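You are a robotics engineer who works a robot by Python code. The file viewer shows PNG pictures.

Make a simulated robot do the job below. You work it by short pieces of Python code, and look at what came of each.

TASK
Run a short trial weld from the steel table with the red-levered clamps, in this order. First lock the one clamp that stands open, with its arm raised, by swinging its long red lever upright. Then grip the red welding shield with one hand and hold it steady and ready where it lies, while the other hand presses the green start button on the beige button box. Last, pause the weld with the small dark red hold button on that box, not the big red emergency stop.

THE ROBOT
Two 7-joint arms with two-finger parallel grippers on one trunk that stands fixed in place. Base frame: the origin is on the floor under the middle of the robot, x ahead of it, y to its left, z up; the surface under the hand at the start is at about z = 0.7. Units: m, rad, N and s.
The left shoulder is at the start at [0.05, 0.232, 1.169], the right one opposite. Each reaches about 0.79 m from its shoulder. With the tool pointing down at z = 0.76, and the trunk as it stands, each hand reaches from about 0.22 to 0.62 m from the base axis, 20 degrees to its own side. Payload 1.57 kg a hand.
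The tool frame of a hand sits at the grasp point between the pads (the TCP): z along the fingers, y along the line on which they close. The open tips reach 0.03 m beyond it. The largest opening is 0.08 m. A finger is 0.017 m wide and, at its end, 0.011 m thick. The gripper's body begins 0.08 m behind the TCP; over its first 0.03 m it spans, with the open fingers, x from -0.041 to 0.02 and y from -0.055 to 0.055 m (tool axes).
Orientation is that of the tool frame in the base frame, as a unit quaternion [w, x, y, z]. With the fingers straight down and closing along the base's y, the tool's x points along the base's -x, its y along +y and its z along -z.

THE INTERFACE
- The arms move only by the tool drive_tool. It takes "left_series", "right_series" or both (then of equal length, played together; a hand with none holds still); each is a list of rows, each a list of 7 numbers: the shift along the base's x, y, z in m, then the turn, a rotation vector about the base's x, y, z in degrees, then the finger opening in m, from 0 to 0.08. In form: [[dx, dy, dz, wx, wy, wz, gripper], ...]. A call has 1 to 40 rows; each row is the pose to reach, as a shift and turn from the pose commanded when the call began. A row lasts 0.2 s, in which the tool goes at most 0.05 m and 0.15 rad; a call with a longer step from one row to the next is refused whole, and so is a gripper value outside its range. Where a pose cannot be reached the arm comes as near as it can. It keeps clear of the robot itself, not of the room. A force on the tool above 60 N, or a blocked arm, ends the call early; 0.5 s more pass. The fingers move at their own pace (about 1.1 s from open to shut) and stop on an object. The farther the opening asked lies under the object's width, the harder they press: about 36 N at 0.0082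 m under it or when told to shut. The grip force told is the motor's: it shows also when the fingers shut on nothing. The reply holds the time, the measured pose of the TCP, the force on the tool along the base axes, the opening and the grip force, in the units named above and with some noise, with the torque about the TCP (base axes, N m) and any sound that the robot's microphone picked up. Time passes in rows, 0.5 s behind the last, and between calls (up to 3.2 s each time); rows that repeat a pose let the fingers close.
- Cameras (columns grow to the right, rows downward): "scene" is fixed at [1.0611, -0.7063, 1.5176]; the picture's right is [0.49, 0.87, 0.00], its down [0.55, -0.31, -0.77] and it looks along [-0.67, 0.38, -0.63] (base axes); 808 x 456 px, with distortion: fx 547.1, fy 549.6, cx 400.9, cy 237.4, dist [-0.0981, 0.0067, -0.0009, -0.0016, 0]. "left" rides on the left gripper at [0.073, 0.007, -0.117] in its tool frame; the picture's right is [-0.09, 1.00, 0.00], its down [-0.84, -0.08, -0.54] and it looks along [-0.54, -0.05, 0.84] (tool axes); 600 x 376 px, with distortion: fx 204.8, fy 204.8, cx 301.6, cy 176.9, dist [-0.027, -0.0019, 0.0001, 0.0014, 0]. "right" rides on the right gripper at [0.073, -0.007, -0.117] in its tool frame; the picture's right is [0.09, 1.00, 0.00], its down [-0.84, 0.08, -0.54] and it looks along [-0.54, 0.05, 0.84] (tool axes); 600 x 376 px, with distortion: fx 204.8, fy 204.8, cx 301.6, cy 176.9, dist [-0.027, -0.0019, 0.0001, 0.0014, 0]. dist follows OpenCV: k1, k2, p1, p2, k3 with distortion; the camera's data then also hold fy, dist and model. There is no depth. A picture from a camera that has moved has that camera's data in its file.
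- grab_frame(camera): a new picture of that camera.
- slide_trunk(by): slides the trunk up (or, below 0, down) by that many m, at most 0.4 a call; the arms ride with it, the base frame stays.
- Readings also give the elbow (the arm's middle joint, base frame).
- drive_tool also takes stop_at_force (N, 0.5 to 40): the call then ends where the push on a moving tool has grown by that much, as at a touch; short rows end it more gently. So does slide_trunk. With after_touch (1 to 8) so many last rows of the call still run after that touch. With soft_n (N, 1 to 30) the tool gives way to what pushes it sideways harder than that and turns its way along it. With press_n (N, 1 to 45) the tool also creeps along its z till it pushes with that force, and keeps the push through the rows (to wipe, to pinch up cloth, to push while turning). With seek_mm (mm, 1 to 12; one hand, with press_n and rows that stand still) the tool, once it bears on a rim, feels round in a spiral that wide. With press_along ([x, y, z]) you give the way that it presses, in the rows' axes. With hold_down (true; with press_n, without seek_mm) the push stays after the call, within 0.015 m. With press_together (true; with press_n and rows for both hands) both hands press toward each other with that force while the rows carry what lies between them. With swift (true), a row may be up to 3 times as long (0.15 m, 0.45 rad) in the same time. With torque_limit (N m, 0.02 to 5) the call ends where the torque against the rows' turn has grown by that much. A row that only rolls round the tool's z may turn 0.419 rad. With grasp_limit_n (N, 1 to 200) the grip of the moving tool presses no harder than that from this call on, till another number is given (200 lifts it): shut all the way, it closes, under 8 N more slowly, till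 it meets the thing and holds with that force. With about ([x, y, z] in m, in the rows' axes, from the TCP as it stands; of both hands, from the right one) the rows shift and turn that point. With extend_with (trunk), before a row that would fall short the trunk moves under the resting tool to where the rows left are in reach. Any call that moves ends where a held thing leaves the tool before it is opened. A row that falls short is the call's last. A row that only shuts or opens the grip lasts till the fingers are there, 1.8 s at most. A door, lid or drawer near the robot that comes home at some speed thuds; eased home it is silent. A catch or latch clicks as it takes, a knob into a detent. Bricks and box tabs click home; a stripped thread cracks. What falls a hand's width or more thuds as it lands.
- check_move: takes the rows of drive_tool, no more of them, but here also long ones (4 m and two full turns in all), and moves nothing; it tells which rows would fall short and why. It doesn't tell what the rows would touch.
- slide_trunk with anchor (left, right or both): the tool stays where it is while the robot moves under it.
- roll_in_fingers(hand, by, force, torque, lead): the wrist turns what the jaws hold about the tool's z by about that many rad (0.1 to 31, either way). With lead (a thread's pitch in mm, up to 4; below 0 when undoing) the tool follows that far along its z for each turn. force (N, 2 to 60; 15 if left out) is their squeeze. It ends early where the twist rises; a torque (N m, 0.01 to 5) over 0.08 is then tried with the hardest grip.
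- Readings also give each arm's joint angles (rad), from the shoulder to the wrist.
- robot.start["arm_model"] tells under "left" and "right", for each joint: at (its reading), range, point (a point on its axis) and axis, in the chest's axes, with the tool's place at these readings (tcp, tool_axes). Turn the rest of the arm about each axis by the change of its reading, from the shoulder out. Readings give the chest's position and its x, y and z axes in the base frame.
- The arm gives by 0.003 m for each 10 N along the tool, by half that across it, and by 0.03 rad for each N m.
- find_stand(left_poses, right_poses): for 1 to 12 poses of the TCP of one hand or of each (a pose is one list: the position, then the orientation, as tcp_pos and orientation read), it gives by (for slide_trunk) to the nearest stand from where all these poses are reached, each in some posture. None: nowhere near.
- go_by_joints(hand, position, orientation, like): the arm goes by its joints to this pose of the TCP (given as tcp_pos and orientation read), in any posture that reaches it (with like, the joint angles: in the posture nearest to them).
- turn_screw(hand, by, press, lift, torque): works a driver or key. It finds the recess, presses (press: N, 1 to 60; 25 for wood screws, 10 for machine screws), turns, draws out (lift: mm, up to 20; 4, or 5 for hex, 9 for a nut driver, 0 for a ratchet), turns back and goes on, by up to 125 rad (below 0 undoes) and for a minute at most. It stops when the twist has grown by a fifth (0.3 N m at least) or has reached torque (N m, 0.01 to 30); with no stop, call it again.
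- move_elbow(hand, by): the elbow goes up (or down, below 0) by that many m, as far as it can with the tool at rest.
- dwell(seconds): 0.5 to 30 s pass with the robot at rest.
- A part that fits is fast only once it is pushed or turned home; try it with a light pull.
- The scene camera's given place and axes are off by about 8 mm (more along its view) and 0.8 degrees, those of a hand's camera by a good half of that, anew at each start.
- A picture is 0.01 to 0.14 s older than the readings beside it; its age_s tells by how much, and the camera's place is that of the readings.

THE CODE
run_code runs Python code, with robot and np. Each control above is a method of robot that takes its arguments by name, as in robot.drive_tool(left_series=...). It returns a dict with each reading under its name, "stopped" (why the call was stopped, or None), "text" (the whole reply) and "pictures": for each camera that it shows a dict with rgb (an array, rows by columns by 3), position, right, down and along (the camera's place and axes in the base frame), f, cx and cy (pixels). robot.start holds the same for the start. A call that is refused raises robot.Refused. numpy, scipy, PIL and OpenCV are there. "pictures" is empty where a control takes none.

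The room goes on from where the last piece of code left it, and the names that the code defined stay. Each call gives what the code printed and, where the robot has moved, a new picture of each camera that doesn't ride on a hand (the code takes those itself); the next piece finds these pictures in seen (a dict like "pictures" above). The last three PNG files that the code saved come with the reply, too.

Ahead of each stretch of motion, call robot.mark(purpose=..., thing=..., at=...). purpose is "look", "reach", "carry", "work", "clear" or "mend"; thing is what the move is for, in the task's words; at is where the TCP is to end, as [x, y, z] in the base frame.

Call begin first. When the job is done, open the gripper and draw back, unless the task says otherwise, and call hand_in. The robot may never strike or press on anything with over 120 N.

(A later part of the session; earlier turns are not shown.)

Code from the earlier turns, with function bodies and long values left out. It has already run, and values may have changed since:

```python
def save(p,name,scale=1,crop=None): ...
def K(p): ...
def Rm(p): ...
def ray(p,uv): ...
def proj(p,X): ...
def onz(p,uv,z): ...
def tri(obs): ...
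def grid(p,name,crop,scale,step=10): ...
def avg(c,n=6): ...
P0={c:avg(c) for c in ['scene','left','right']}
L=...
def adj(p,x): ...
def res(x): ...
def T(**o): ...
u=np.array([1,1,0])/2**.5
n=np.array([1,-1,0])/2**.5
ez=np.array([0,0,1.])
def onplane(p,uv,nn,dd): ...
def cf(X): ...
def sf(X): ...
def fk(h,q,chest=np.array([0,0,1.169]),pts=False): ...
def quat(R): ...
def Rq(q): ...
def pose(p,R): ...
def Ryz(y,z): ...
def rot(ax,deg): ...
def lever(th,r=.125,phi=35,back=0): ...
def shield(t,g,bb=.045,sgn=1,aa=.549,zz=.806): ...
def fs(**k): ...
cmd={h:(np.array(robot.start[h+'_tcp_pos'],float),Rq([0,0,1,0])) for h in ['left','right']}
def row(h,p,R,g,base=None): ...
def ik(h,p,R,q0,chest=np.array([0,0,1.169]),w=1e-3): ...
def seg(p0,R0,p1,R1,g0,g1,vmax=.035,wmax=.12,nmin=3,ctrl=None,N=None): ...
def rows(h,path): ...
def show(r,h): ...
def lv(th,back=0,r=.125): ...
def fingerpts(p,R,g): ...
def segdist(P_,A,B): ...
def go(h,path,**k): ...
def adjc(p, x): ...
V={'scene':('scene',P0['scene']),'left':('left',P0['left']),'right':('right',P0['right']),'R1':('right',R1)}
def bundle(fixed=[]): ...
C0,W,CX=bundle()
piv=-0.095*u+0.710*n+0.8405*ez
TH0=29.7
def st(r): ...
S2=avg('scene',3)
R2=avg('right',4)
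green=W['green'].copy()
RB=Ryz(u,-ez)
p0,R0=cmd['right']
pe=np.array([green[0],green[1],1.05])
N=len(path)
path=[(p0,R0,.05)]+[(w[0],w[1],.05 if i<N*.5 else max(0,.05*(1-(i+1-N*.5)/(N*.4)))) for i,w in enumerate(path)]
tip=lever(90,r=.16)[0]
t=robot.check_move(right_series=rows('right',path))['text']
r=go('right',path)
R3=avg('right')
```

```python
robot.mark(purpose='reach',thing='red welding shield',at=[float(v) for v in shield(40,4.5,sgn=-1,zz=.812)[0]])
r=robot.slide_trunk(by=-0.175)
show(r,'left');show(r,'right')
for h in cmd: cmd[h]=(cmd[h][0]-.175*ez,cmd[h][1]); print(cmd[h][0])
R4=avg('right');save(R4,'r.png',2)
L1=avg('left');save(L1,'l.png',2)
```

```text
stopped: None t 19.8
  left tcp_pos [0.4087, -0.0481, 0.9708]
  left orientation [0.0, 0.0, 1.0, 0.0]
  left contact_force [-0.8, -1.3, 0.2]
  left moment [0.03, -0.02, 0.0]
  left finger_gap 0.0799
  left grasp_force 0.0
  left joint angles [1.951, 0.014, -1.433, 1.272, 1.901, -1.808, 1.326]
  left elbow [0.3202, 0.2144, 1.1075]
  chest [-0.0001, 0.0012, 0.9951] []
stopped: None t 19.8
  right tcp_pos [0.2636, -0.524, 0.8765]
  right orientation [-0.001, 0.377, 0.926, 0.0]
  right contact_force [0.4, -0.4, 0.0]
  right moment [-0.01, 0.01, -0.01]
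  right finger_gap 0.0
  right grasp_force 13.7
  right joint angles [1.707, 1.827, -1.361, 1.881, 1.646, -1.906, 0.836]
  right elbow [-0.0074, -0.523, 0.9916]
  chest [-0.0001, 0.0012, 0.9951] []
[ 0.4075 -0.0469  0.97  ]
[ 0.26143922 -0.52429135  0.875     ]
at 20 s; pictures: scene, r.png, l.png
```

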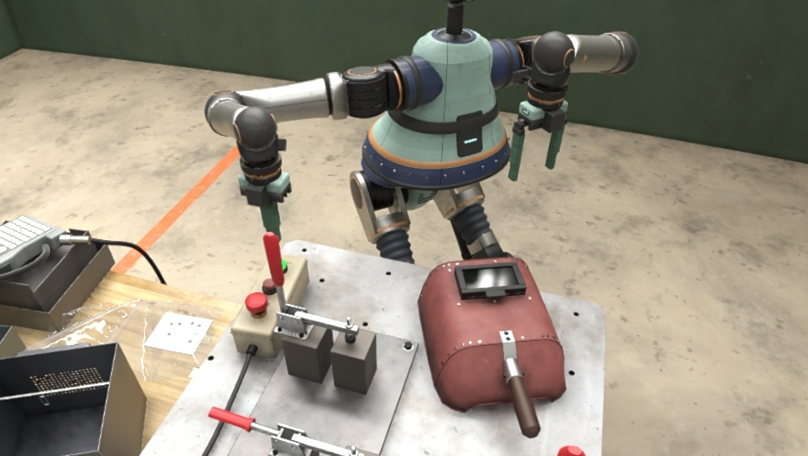

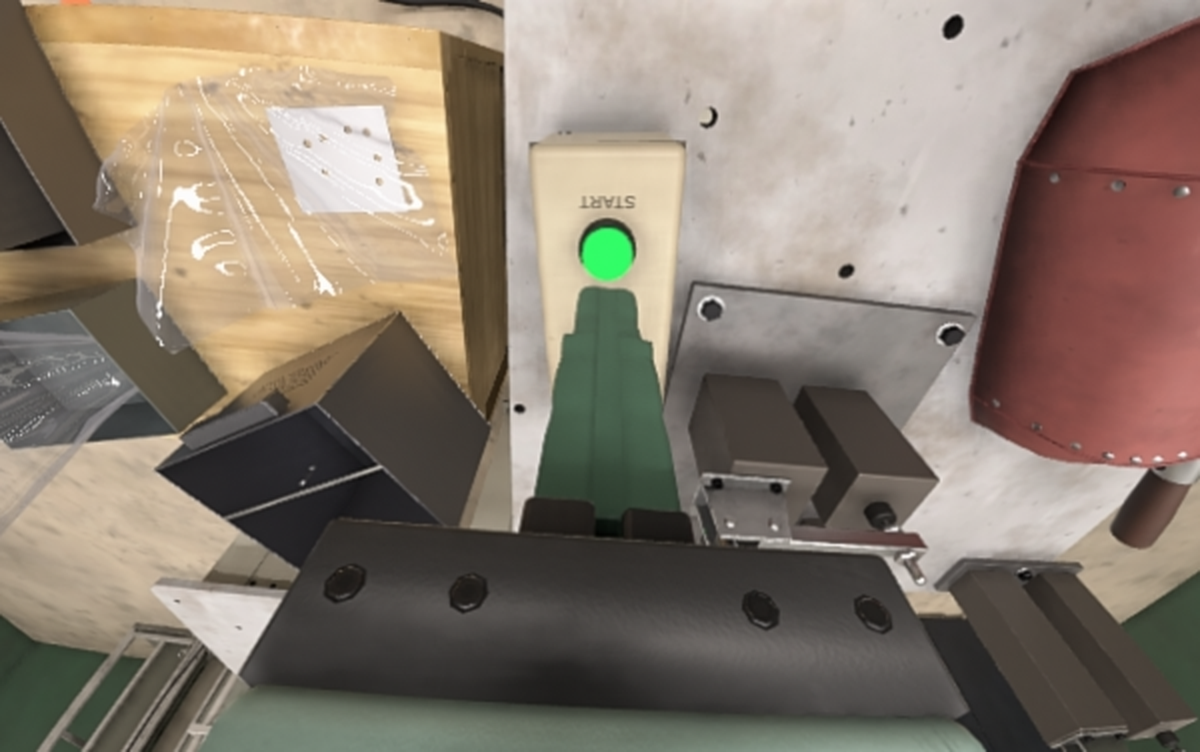

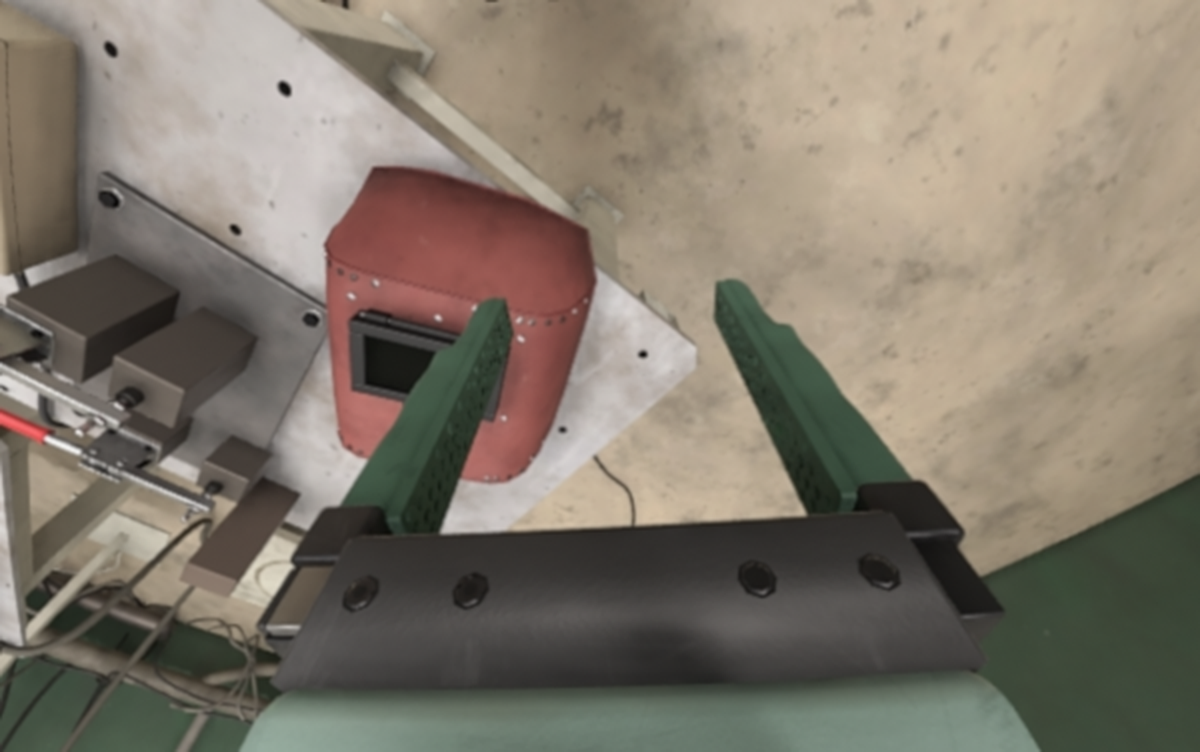

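```python
def blob(p,uv,rad,kind):
    im=np.asarray(p['rgb'],float);uv=np.array(uv,float)
    yy,xx=np.mgrid[:im.shape[0],:im.shape[1]]
    val={'dark':-im.mean(2),'bright':im[...,1]+im[...,2],'green':im[...,1]-im[...,0]}[kind]
    for it in range(4):
        m=(xx-uv[0])**2+(yy-uv[1])**2<=rad**2
        v=val[m];bg=np.percentile(v,30);w=np.clip(v-(bg+.35*(v.max()-bg)),0,None)
        uv=np.array([(xx[m]*w).sum(),(yy[m]*w).sum()])/w.sum()
    return tuple(uv.round(2))
V.update(R3=('right',R3),R4=('right',R4),L1=('left',L1),R2=('right',R2))
add={'R3':dict(C=(769,212),D=(821,48),E=(543,320),r1=(995,257),r3=(1013,157),s1=(1051,312),s2=(1049,322)),
'R4':dict(C=(846,271),D=(953,26),E=(519,408)),
'L1':dict(B=(110,49),C=(235,229),D=(284,88),G=(643,354),H=(562,429),r3=(351,296),r2=(504,418)),
'R2':dict(I=(570,197),J=(506,235))}
for v,d in add.items():
    for k,uv in d.items():
        uv=np.array(uv)/2-.25
        L[k][v]=blob(V[v][1],uv,3.2 if k[0]=='r' else 2.3 if k[0]=='s' else 3 if k in 'JH' else 9 if (k=='D') else 4.5 if k=='E' else 6,'bright' if k[0]=='r' else 'dark'); print(v,k,(np.array(L[k][v])-uv).round(1),end='; ')
L['green']['R3']=blob(R3,(303,93),12,'green');L['green']['R4']=blob(R4,(303,127),20,'green')
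L['hold']['R3']=(303,123.7)
L['r4']=dict(left=(272.8,130.8),L1=blob(L1,(260.3,169.3),3.2,'bright'))
L['rm']=dict(left=(244.6,122.9),right=(349.7,183),L1=blob(L1,(219,158.5),3.2,'bright'),R3=blob(R3,(548.5,67.3),3.2,'bright'))
del L['r4']
print()
C0,W,CX=bundle()
d=W['r2']-W['r1'];print(np.degrees(np.arctan2(d[1],d[0]))-90)
for k in ['r1','r2','r3','rm']: print(k,sf(W[k]))
grid(R3,'r.png',(480,40,600,140),10,10)
grid(L1,'l.png',(160,130,280,230),10,10)
```

```text
R3 C [ 0.3 -0.1]; R3 D [-0.1  0.3]; R3 E [-0.1  0.1]; R3 r1 [-1.1 -0. ]; R3 r3 [-0.4  0.4]; R3 s1 [-0.1 -0.1]; R3 s2 [-0.9  0.1]; R4 C [ 0.  -0.2]; R4 D [-0.1  0.3]; R4 E [-0.   0.1]; L1 B [ 0.2 -0. ]; L1 C [-0.1  0.1]; L1 D [0.2 0.1]; L1 G [-0.2 -0. ]; L1 H [0.1 0.2]; L1 r3 [-0.  -0.2]; L1 r2 [-0.3 -0.2]; R2 I [-0.1  0.2]; R2 J [-0.3 -0.5]; 
20.27439728652456 [[ 0.0015 -0.0013 -0.0013 -0.0136  0.0032 -0.0213]
 [-0.0047  0.0012 -0.002   0.0025  0.0032 -0.0026]
 [-0.0017  0.0005  0.0026 -0.0093 -0.0074 -0.0058]] 0.6980746388191242
A [ 0.1501 -0.4387  0.6985] 0.0
B [ 0.2577 -0.4407  0.6979] 0.4
C [ 0.4105 -0.4119  0.698 ] 0.4
D [ 0.3043 -0.3051  0.6982] 0.6
E [ 0.3526 -0.7031  0.6979] 0.6
F [ 0.506  -0.3693  0.7136] 0.3
G [ 0.5891 -0.0215  0.6983] 0.1
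H [ 0.6953 -0.1288  0.6985] 0.2
green [ 0.2634 -0.5258  0.7846] 0.4
hold [ 0.3056 -0.56    0.7872] 0.4
r1 [ 0.5299 -0.2816  0.8035] 0.2
r2 [ 0.5795 -0.1581  0.804 ] 0.2
r3 [ 0.4482 -0.249   0.8035] 0.1
s1 [ 0.6269 -0.2486  0.807 ] 0.3
s2 [ 0.6385 -0.2535  0.8073] 0.3
bolt2 [ 0.367  -0.5074  0.7128] 0.1
pin [ 0.4273 -0.5616  0.8385] 0.2
bb [ 0.4221 -0.561   0.8128] 0.7
I [ 0.5736 -0.7551  0.6976] 0.4
J [ 0.5706 -0.8659  0.6959] 0.2
bolt3 [ 0.6034 -0.7466  0.7122] 0.2
rm [ 0.4722 -0.1874  0.8035] 0.5
-21.906518464389478
r1 [ 0.597  -0.0605  0.8035]
r2 [0.5963 0.0726 0.804 ]
r3 [ 0.5091 -0.0612  0.8035]
rm [0.508  0.0049 0.8035]
at 20 s; pictures: r.png, l.png
```

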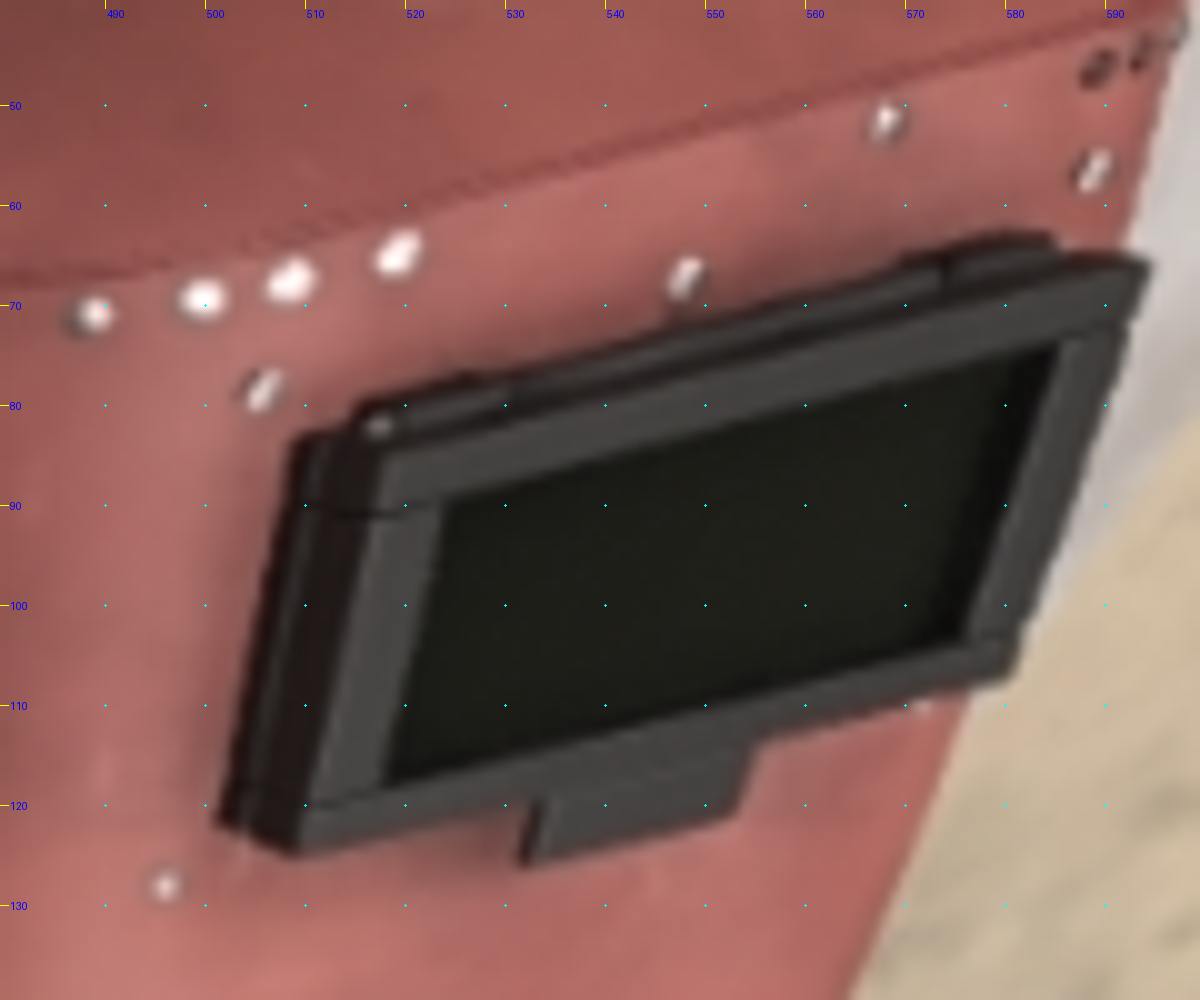

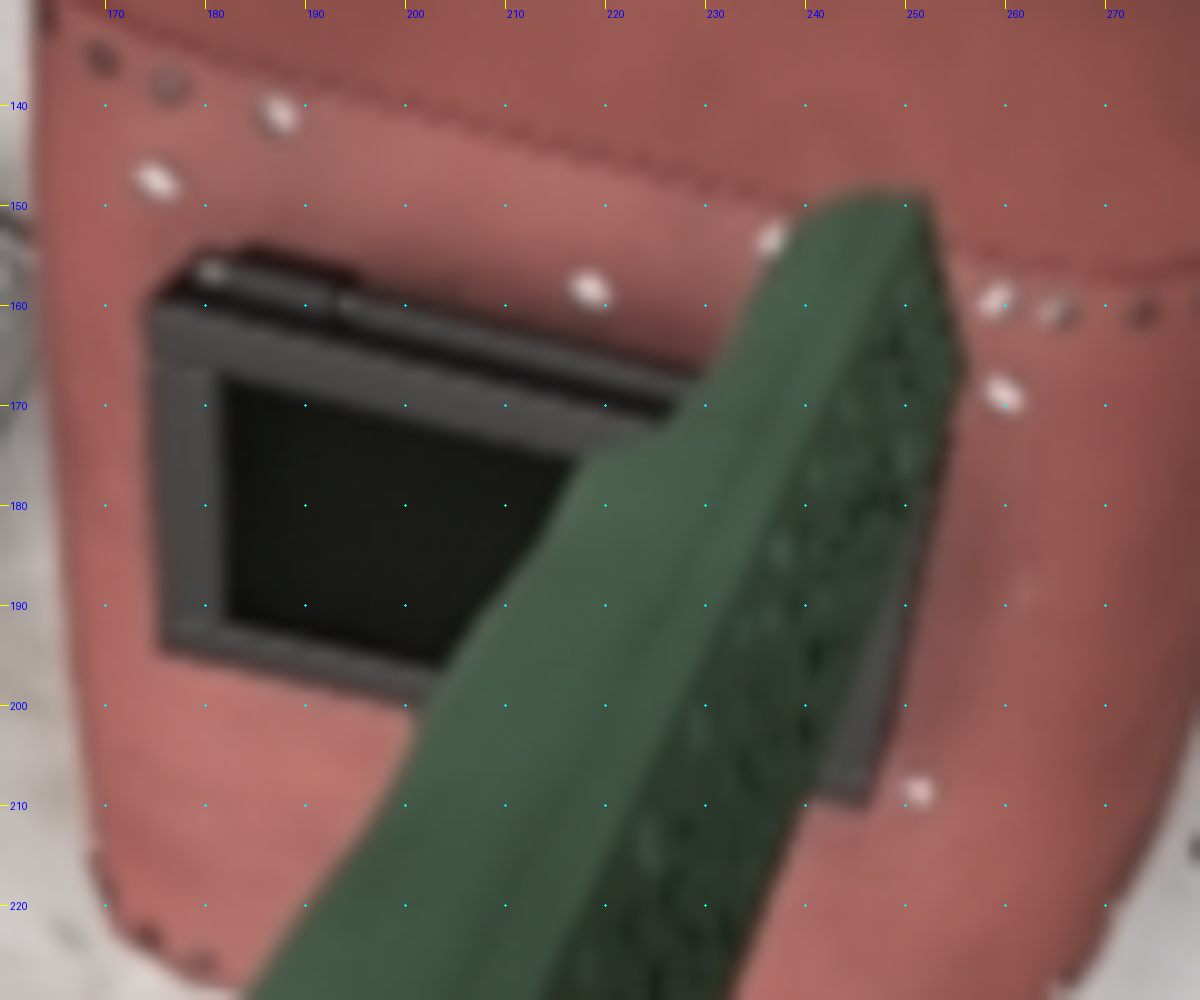

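```python
a=np.array([np.cos(np.radians(-21.9)),np.sin(np.radians(-21.9)),0]); b=np.cross(ez,a)
fr={'TL':T(scene=(455,266),left=(216.3,123),right=(329.7,181),R3=(518,85),L1=(174.3,159)),
'BL':T(scene=(461.3,292.5),left=(214.6,150),right=(319,199),R3=(509.3,125.3),L1=(175.7,195)),
'BR':T(scene=(526,287.3),left=(262.7,162.5),right=(352,212.5),R3=(580.7,107.3),L1=(246,210.5)),
'TR':T(scene=(515.8,261.5),left=(268,136.3),R3=(594.5,65.3)),
'BLbase':T(scene=(460.7,299.5),right=(317.3,195.3),R3=(501,122)),
'hinge1':T(left=(219.5,121),right=(332.5,179.8),R3=(517.4,82),L1=(180.5,156.5))}
for k,(X,e) in fr.items(): print(k,sf(X),np.abs(e).max())
def sh(aa,bb,zz,t=50,psi=5.5,back=0):
    Y=rot(ez,psi);z=-ez*np.cos(np.radians(t))-(Y@b)*np.sin(np.radians(t))
    return aa*a+bb*b+zz*ez-(.03+back)*z,Ryz(-(Y@a),z)
p,R=sh(.551,.048,.812,back=.04)
path=seg(*cmd['left'],p,R,.08,.08,ctrl=p-.07*R[:,2]-.02*a)
q=np.array(r['left_joint angles']);ch=np.array([0,0,.995])
for w in path+[(*sh(.551,.048,.810),.08)]:
    q,e=ik('left',w[0],w[1],q,ch); print(w[0].round(3),q.round(2),round(e,4),fingerpts(*w)[:,2].min().round(3))
print(robot.check_move(left_series=rows('left',path+[(*sh(.551,.048,.810),.08)]))['text'])
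```

```text
TL [ 0.5187 -0.0566  0.8205] 0.9
BL [ 0.587  -0.0553  0.8213] 1.2
BR [0.5869 0.0623 0.821 ] 0.8
TR [0.5174 0.0623 0.8209] 0.4
BLbase [ 0.5875 -0.057   0.8037] 0.5
hinge1 [ 0.5161 -0.0513  0.813 ] 0.3
[ 0.414 -0.047  0.967] [ 1.94  0.01 -1.44  1.24  1.9  -1.8   1.33] 0.0 0.936
[ 0.422 -0.048  0.962] [ 1.92  0.01 -1.44  1.2   1.91 -1.79  1.33] 0.0 0.93
[ 0.433 -0.048  0.956] [ 1.9   0.   -1.44  1.14  1.91 -1.78  1.33] 0.0 0.923
[ 0.446 -0.049  0.949] [ 1.87 -0.01 -1.45  1.07  1.92 -1.77  1.34] 0.0 0.915
[ 0.459 -0.051  0.942] [ 1.84 -0.02 -1.45  0.98  1.93 -1.76  1.34] 0.0 0.906
[ 0.472 -0.053  0.934] [ 1.81 -0.04 -1.45  0.89  1.95 -1.75  1.35] 0.0 0.896
[ 0.485 -0.056  0.925] [ 1.78 -0.06 -1.44  0.79  1.96 -1.74  1.36] 0.0 0.887
[ 0.497 -0.06   0.916] [ 1.75 -0.09 -1.43  0.68  1.98 -1.73  1.37] 0.0 0.878
[ 0.508 -0.064  0.908] [ 1.72 -0.12 -1.42  0.57  2.   -1.71  1.39] 0.0 0.87
[ 0.518 -0.069  0.899] [ 1.69 -0.16 -1.41  0.46  2.02 -1.7   1.41] 0.0 0.862
[ 0.526 -0.075  0.892] [ 1.67 -0.19 -1.39  0.35  2.04 -1.68  1.43] 0.0 0.855
[ 0.532 -0.081  0.884] [ 1.65 -0.22 -1.37  0.27  2.06 -1.66  1.45] 0.0 0.849
[ 0.537 -0.087  0.877] [ 1.62 -0.23 -1.35  0.24  2.08 -1.63  1.5 ] 0.0 0.844
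[ 0.54  -0.093  0.871] [ 1.59 -0.2  -1.34  0.29  2.1  -1.57  1.58] 0.0 0.84
[ 0.542 -0.098  0.866] [ 1.56 -0.17 -1.32  0.36  2.12 -1.52  1.66] 0.0 0.837
[ 0.543 -0.103  0.862] [ 1.53 -0.13 -1.31  0.42  2.13 -1.46  1.73] 0.0 0.834
[ 0.544 -0.107  0.859] [ 1.51 -0.11 -1.31  0.47  2.13 -1.42  1.78] 0.0 0.832
[ 0.544 -0.11   0.857] [ 1.5  -0.1  -1.31  0.5   2.14 -1.39  1.81] 0.0 0.831
[ 0.536 -0.139  0.829] [ 1.46 -0.18 -1.32  0.44  2.12 -1.34  1.78] 0.0 0.803
every row is in reach
at 20 s; pictures: scene
```

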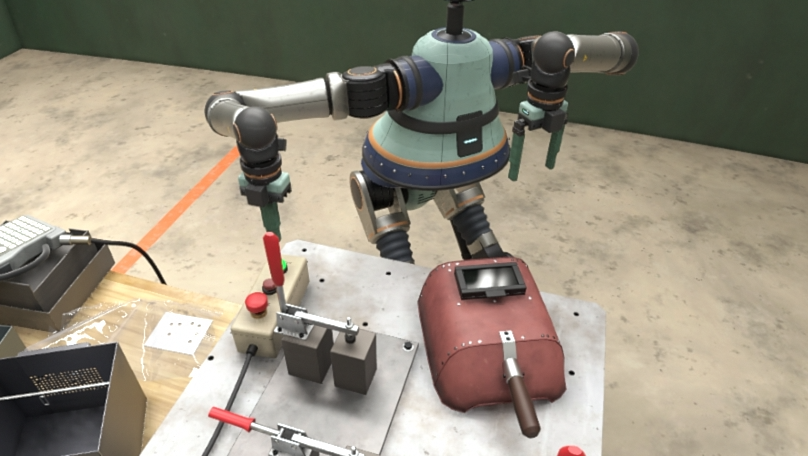

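```python
p,R=sh(.550,.043,.812,back=.036)
path=seg(*cmd['left'],p,R,.08,.08,ctrl=p-.07*R[:,2]-.05*a)
t=robot.check_move(left_series=rows('left',path))['text'];assert 'every row' in t
robot.mark(purpose='reach',thing='red welding shield',at=[float(v) for v in sh(.550,.043,.810)[0]])
r=go('left',path)
print(p,quat(R))
L2=avg('left');save(L2,'l.png',2)
grid(L2,'l2.png',(210,40,400,200),6)
S3=avg('scene');grid(S3,'s.png',(440,210,600,320),8)
```

```text
stopped: None t 23.9
  left tcp_pos [0.5417, -0.1145, 0.8556]
  left orientation [-0.34, -0.542, 0.725, -0.253]
  left contact_force [1.2, 1.1, -0.2]
  left moment [-0.07, 0.01, 0.04]
  left finger_gap 0.0799
  left grasp_force 0.1
  left joint angles [1.48, -0.112, -1.257, 0.499, 2.086, -1.393, 1.82]
  left elbow [0.341, 0.1786, 0.9754]
  chest [-0.0001, 0.0013, 0.9951] [("left joints allow a turn about the tool's z of", [4.887, -1.222])]
[ 0.5406233  -0.11674443  0.85442398] [-0.338403700111601, -0.5428997519533912, 0.7257090768153694, -0.25315831194631544]
at 24 s; pictures: scene, l.png, l2.png, s.png
```

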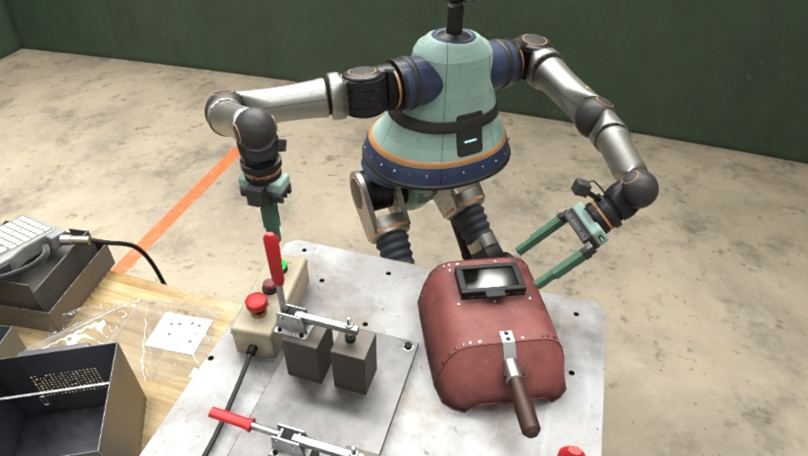

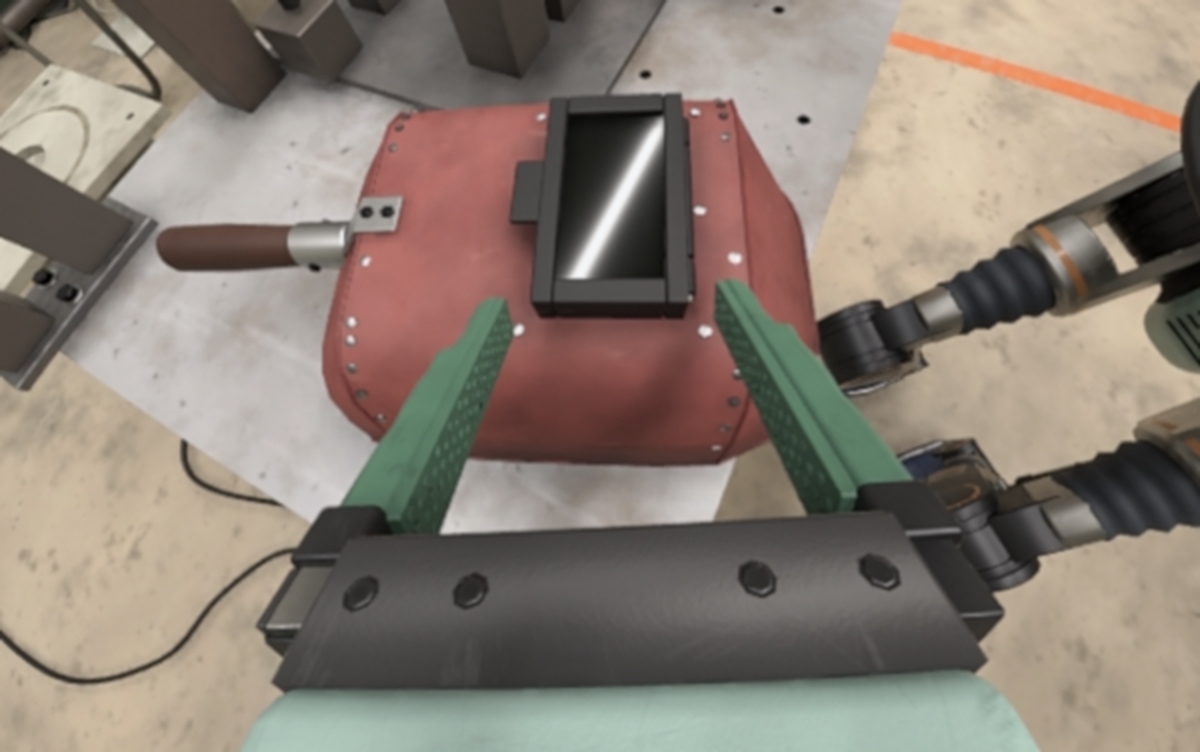

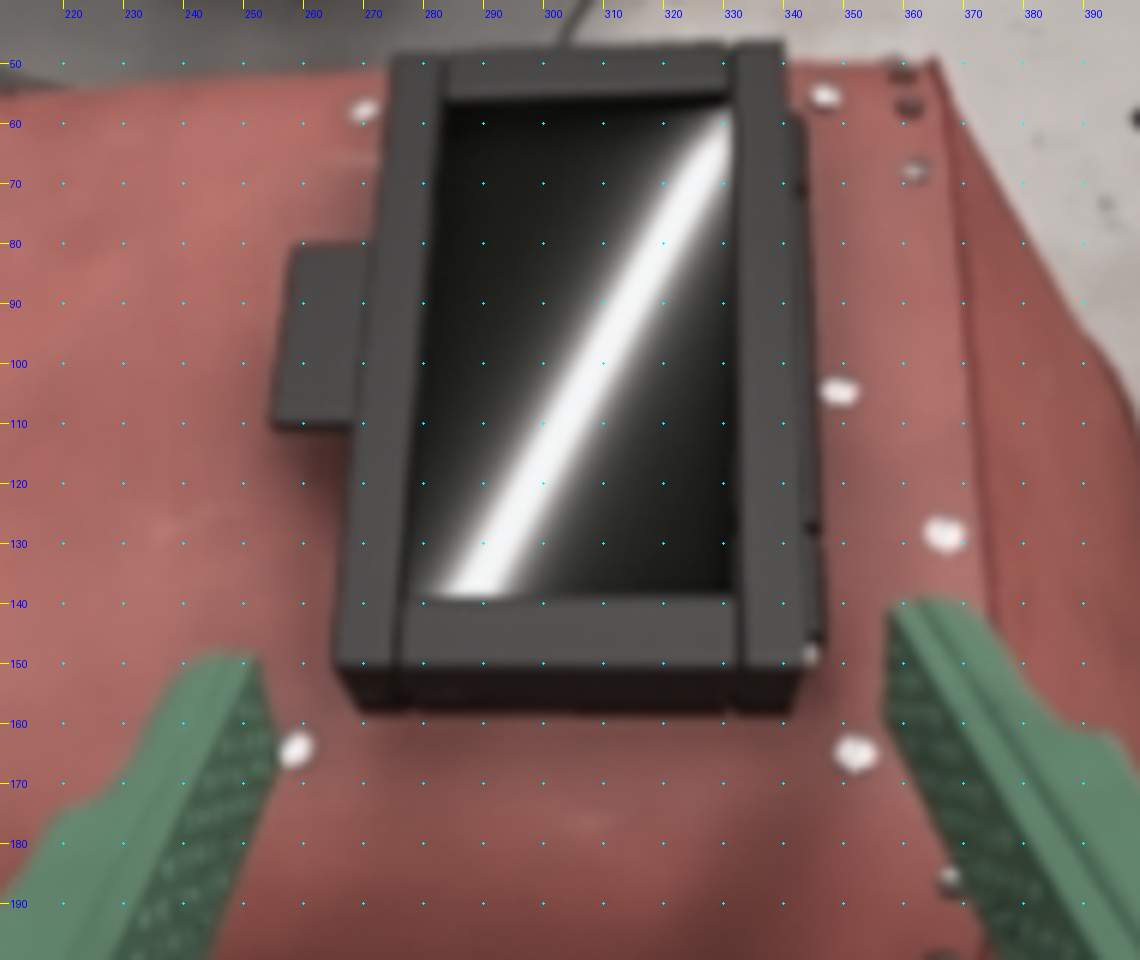

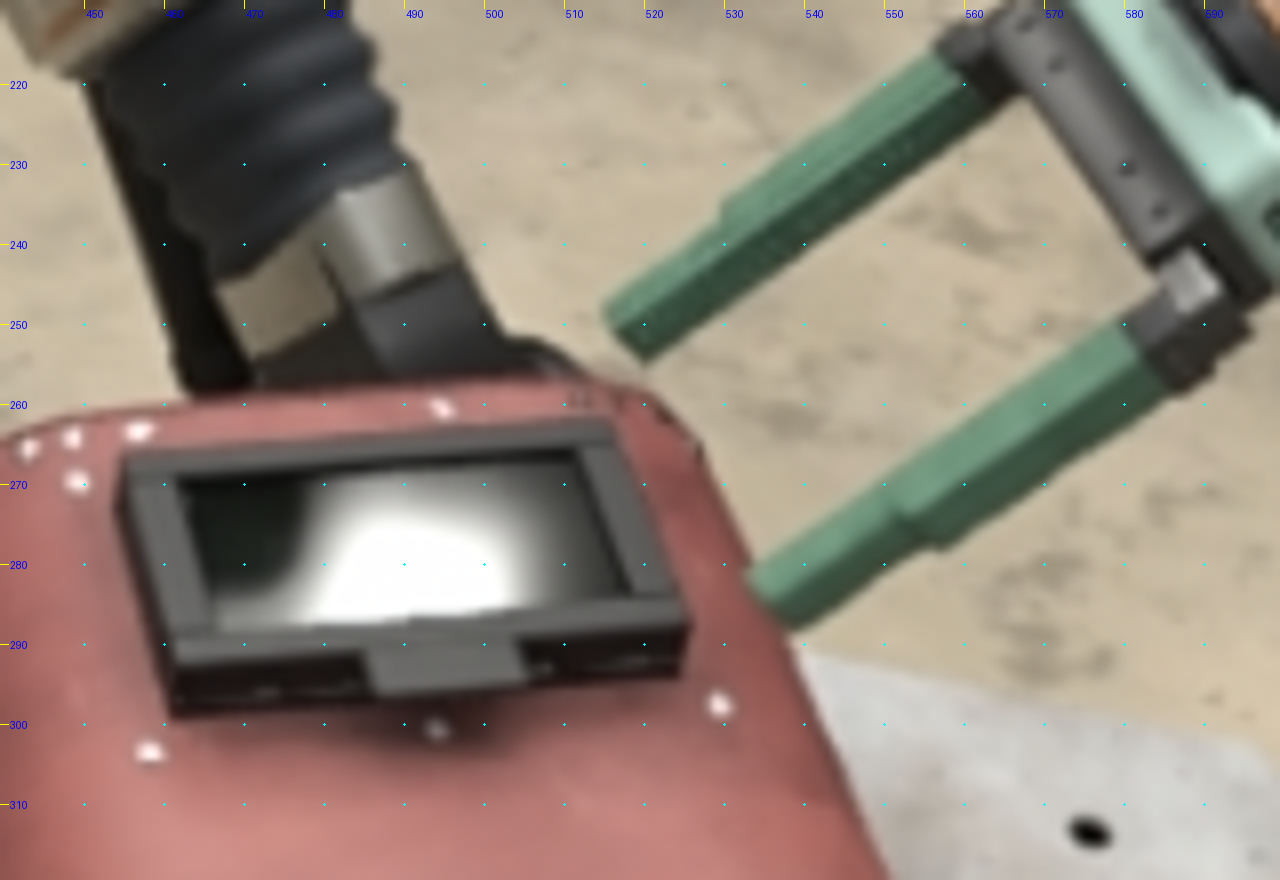

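```python
V['L2']=('left',L2)
for k,uv in dict(r1=(270,58),r3=(347,55.5),rm=(349.3,104.7),r2=(258.8,164.3)).items(): L[k]['L2']=uv
for k,uv in dict(s1=(193.5,105.8),s2=(183,105.8),C=(322.3,37),D=(401.5,59.5),B=(389,4.5)).items(): L[k]['L2']=blob(L2,uv,4.5,'dark')
L['BR']=dict(scene=(526,287.3),left=(262.7,162.5),right=(352,212.5),R3=(580.7,107.3),L1=(246,210.5),L2=(264.8,150.5))
L['TR']=dict(scene=(515.8,261.5),left=(268,136.3),R3=(594.5,65.3),L2=(344,150.8))
def toolpose(p,h):
    sg=1 if h=='left' else -1
    Mt=Rm(P0[h])@Rq([0,0,1,0])  # camera axes in tool axes
    R=Rm(p).T@Mt;U,_,Vt=np.linalg.svd(R);R=U@Vt
    return p['position']-R@np.array([.073,.007*sg,-.117]),R
pt,Rt=toolpose(L2,'left');print(pt,quat(Rt))
fx=[('L2',pt+Rt@np.array([.0085,-.04,.03]),(252,149),1),('L2',pt+Rt@np.array([.0085,.04,.03]),(357.5,140),1)]
C0,W,CX=bundle(fx)
for v,X,uv,_ in fx: print(proj(C0[v],X),uv)
print('tips in scene',proj(C0['scene'],[pt+Rt@np.array(x) for x in [(.0085,.04,.03),(-.0085,.04,.03),(.0085,-.04,.03),(-.0085,-.051,.03)]]))
zt=(W['BR'][2]+W['TR'][2])/2
for nm,uv,z in [('far corner',(264.8,150.5),zt),('far mid',(267,125),zt),('hinge end',(347.3,146),zt-.008),('hinge mid',(346.3,125),zt-.008),('tab',(256,111),zt),('base far',(269.5,158.5),zt-.018)]:
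    X=onz(C0['L2'],uv,z);print(nm,sf(X),(Rt.T@(X-pt)).round(4))
print('tip now',sf(pt+.03*Rt[:,2]),'cmd',sf(cmd['left'][0]+.03*Rt[:,2]))
```

```text
[ 0.54236529 -0.11511382  0.85514888] [-0.3407555486193577, -0.5424974113859469, 0.7248248203392972, -0.2533992788955265]
43.433292212555685 [[ 0.0045 -0.0013  0.0007 -0.0133  0.0008 -0.0208]
 [-0.0035  0.0002  0.0008  0.0012 -0.0013 -0.0023]
 [-0.001  -0.0002  0.0021 -0.011  -0.0077 -0.0057]] 0.6985472040473203
A [ 0.1501 -0.4382  0.6987] 0.1
B [ 0.2579 -0.4401  0.6983] 1.1
C [ 0.4106 -0.4114  0.6985] 0.5
D [ 0.3046 -0.3048  0.6986] 0.7
E [ 0.3527 -0.7024  0.6984] 0.5
F [ 0.5059 -0.369   0.7144] 0.3
G [ 0.5887 -0.0228  0.699 ] 0.4
H [ 0.6945 -0.1297  0.6991] 0.3
green [ 0.2635 -0.5251  0.7847] 0.3
hold [ 0.3056 -0.5593  0.7875] 0.4
r1 [ 0.5298 -0.2813  0.804 ] 0.2
r2 [ 0.5789 -0.158   0.8039] 0.4
r3 [ 0.4481 -0.2485  0.8038] 0.5
s1 [ 0.6271 -0.2482  0.8076] 0.5
s2 [ 0.6386 -0.253   0.8078] 0.3
bolt2 [ 0.3669 -0.5068  0.7136] 0.1
pin [ 0.427  -0.5611  0.839 ] 0.2
bb [ 0.4219 -0.5604  0.8133] 0.8
I [ 0.5727 -0.7542  0.6991] 0.7
J [ 0.5712 -0.8662  0.6958] 0.2
bolt3 [ 0.6023 -0.746   0.7137] 0.2
rm [ 0.4721 -0.187   0.8039] 0.4
BR [ 0.5675 -0.1609  0.8212] 1.0
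TR [ 0.503  -0.1351  0.8212] 0.8
[[254.25769618 148.46406647]] (252, 149)
[[357.47746157 139.93365299]] (357.5, 140)
tips in scene [[516.513765   250.03144664]
 [520.7681224  254.44938397]
 [532.85169003 279.36988468]
 [539.5519442  288.00946236]]
far corner [0.5862 0.0629 0.8212] [-0.0029 -0.0368  0.0495]
far mid [0.5866 0.037  0.8212] [ 0.0137 -0.0348  0.0694]
hinge end [0.5123 0.0542 0.8132] [-0.0081  0.0376  0.056 ]
hinge mid [0.5126 0.0323 0.8132] [0.0059 0.0393 0.0728]
tab [0.5988 0.0216 0.8212] [ 0.0242 -0.0455  0.0821]
base far [0.5859 0.0632 0.8032] [-0.0169 -0.0366  0.0608]
tip now [0.5483 0.0725 0.836 ] cmd [0.5473 0.0704 0.8352]
at 24 s; pictures: none, as the robot has not moved
```

```python
p0,R0=cmd['left'];y=R0[:,1];z=R0[:,2]
path=[(p0+.0016*y*min(1,s/.010)+s*z,R0,.08) for s in (.005,.010,.015,.020,.025,.029,.033,.036,.038)]
pl=path[-1][0]
path+=[(pl-d*ez,R0,.08) for d in (.001,.002,.003,.004,.005)]
r=go('left',path,stop_at_force=3)
print('tip',sf(np.array(r['left_tcp_pos'])+.03*z))
L3=avg('left',4);grid(L3,'l2.png',(210,40,400,220),6)
S3=avg('scene',4);grid(S3,'s.png',(440,210,600,320),8)
```

```text
stopped: stopped in row 12 (left hand): the force on the tool changed by as much as was asked; the commanded pose now lies on the row's line, as far along as the tool got t 26.8
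  left tcp_pos [0.5314, -0.1425, 0.8301]
  left orientation [-0.339, -0.543, 0.725, -0.254]
  left contact_force [0.2, 0.2, 0.8]
  left moment [-0.01, 0.0, 0.02]
  left finger_gap 0.0799
  left grasp_force 0.1
  left joint angles [1.436, -0.175, -1.258, 0.471, 2.056, -1.337, 1.813]
  left elbow [0.335, 0.1612, 0.966]
  chest [-0.0001, 0.0012, 0.9951] [("left joints allow a turn about the tool's z of", [4.712, -1.222]), ('stopped in row 12 (left hand)', "the force on the tool changed by as much as was asked; the commanded pose now lies on the row's line, as far along as the tool got")]
tip [0.5484 0.0431 0.8108]
at 27 s; pictures: scene, l2.png, s.png
```

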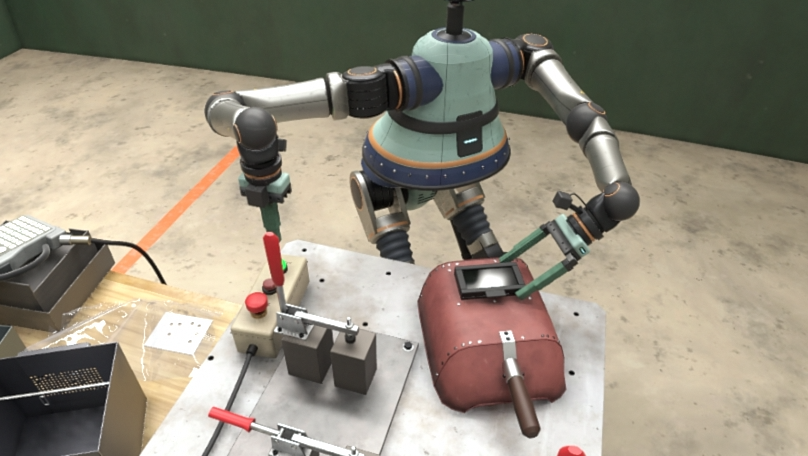

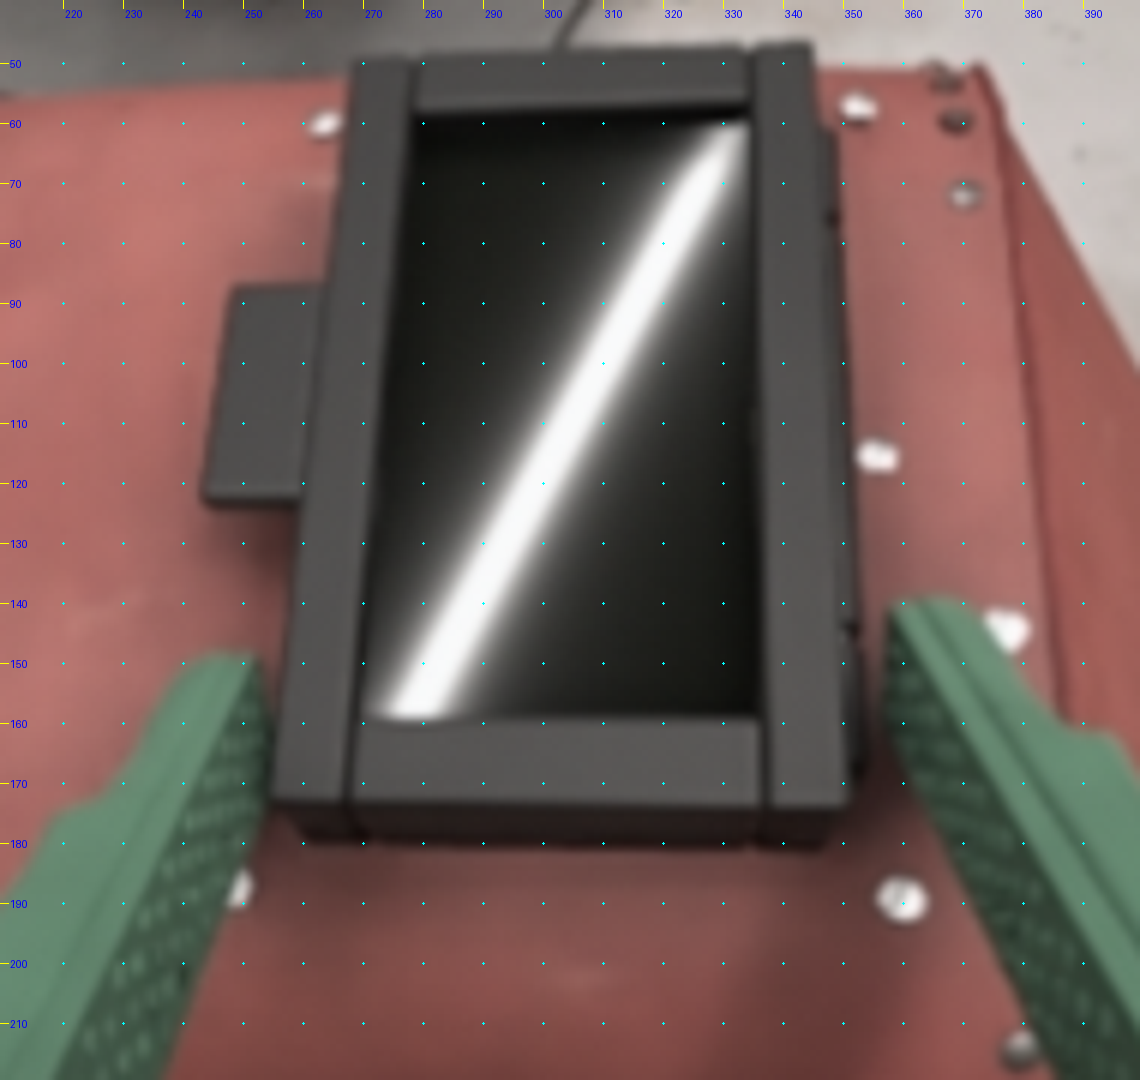

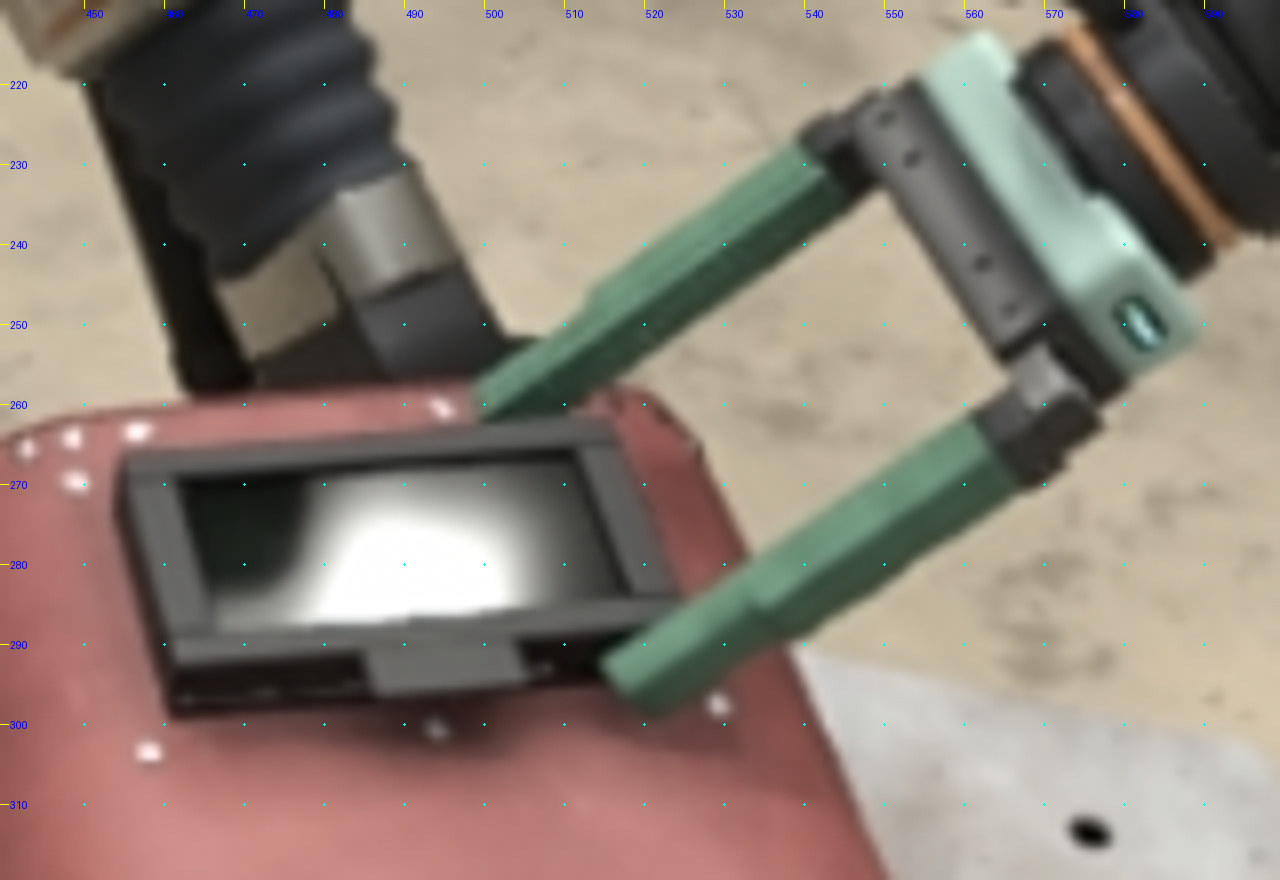

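```python
p0,R0=cmd['left']
robot.mark(purpose='work',thing='red welding shield',at=[float(v) for v in p0])
r=go('left',[(p0-.0006*ez,R0,.08),(p0-.0006*ez,R0,0.0)],grasp_limit_n=18)
L4=avg('left',4);grid(L4,'l2.png',(210,40,400,220),6)
S4=avg('scene',4);grid(S4,'s.png',(400,210,620,450),5)
print([blob(S4,L[k]['scene'],3.2,'bright') for k in('r1','r2','r3')],[blob(P0['scene'],L[k]['scene'],3.2,'bright') for k in('r1','r2','r3')])
```

```text
stopped: None t 27.8
  left tcp_pos [0.5317, -0.1426, 0.8302]
  left orientation [-0.34, -0.542, 0.726, -0.253]
  left contact_force [1.4, -1.8, 2.5]
  left moment [0.0, 0.03, -0.03]
  left finger_gap 0.0717
  left grasp_force 17.2
  left joint angles [1.438, -0.178, -1.258, 0.466, 2.054, -1.339, 1.812]
  left elbow [0.3339, 0.1575, 0.9654]
  chest [-0.0002, 0.0012, 0.9951] [("left joints allow a turn about the tool's z of", [4.712, -1.222])]
[(np.float64(458.01), np.float64(303.0)), (np.float64(529.14), np.float64(296.94)), (np.float64(448.65), np.float64(268.82))] [(np.float64(458.21), np.float64(303.58)), (np.float64(529.54), np.float64(297.65)), (np.float64(449.22), np.float64(269.66))]
at 28 s; pictures: scene, l2.png, s.png
```

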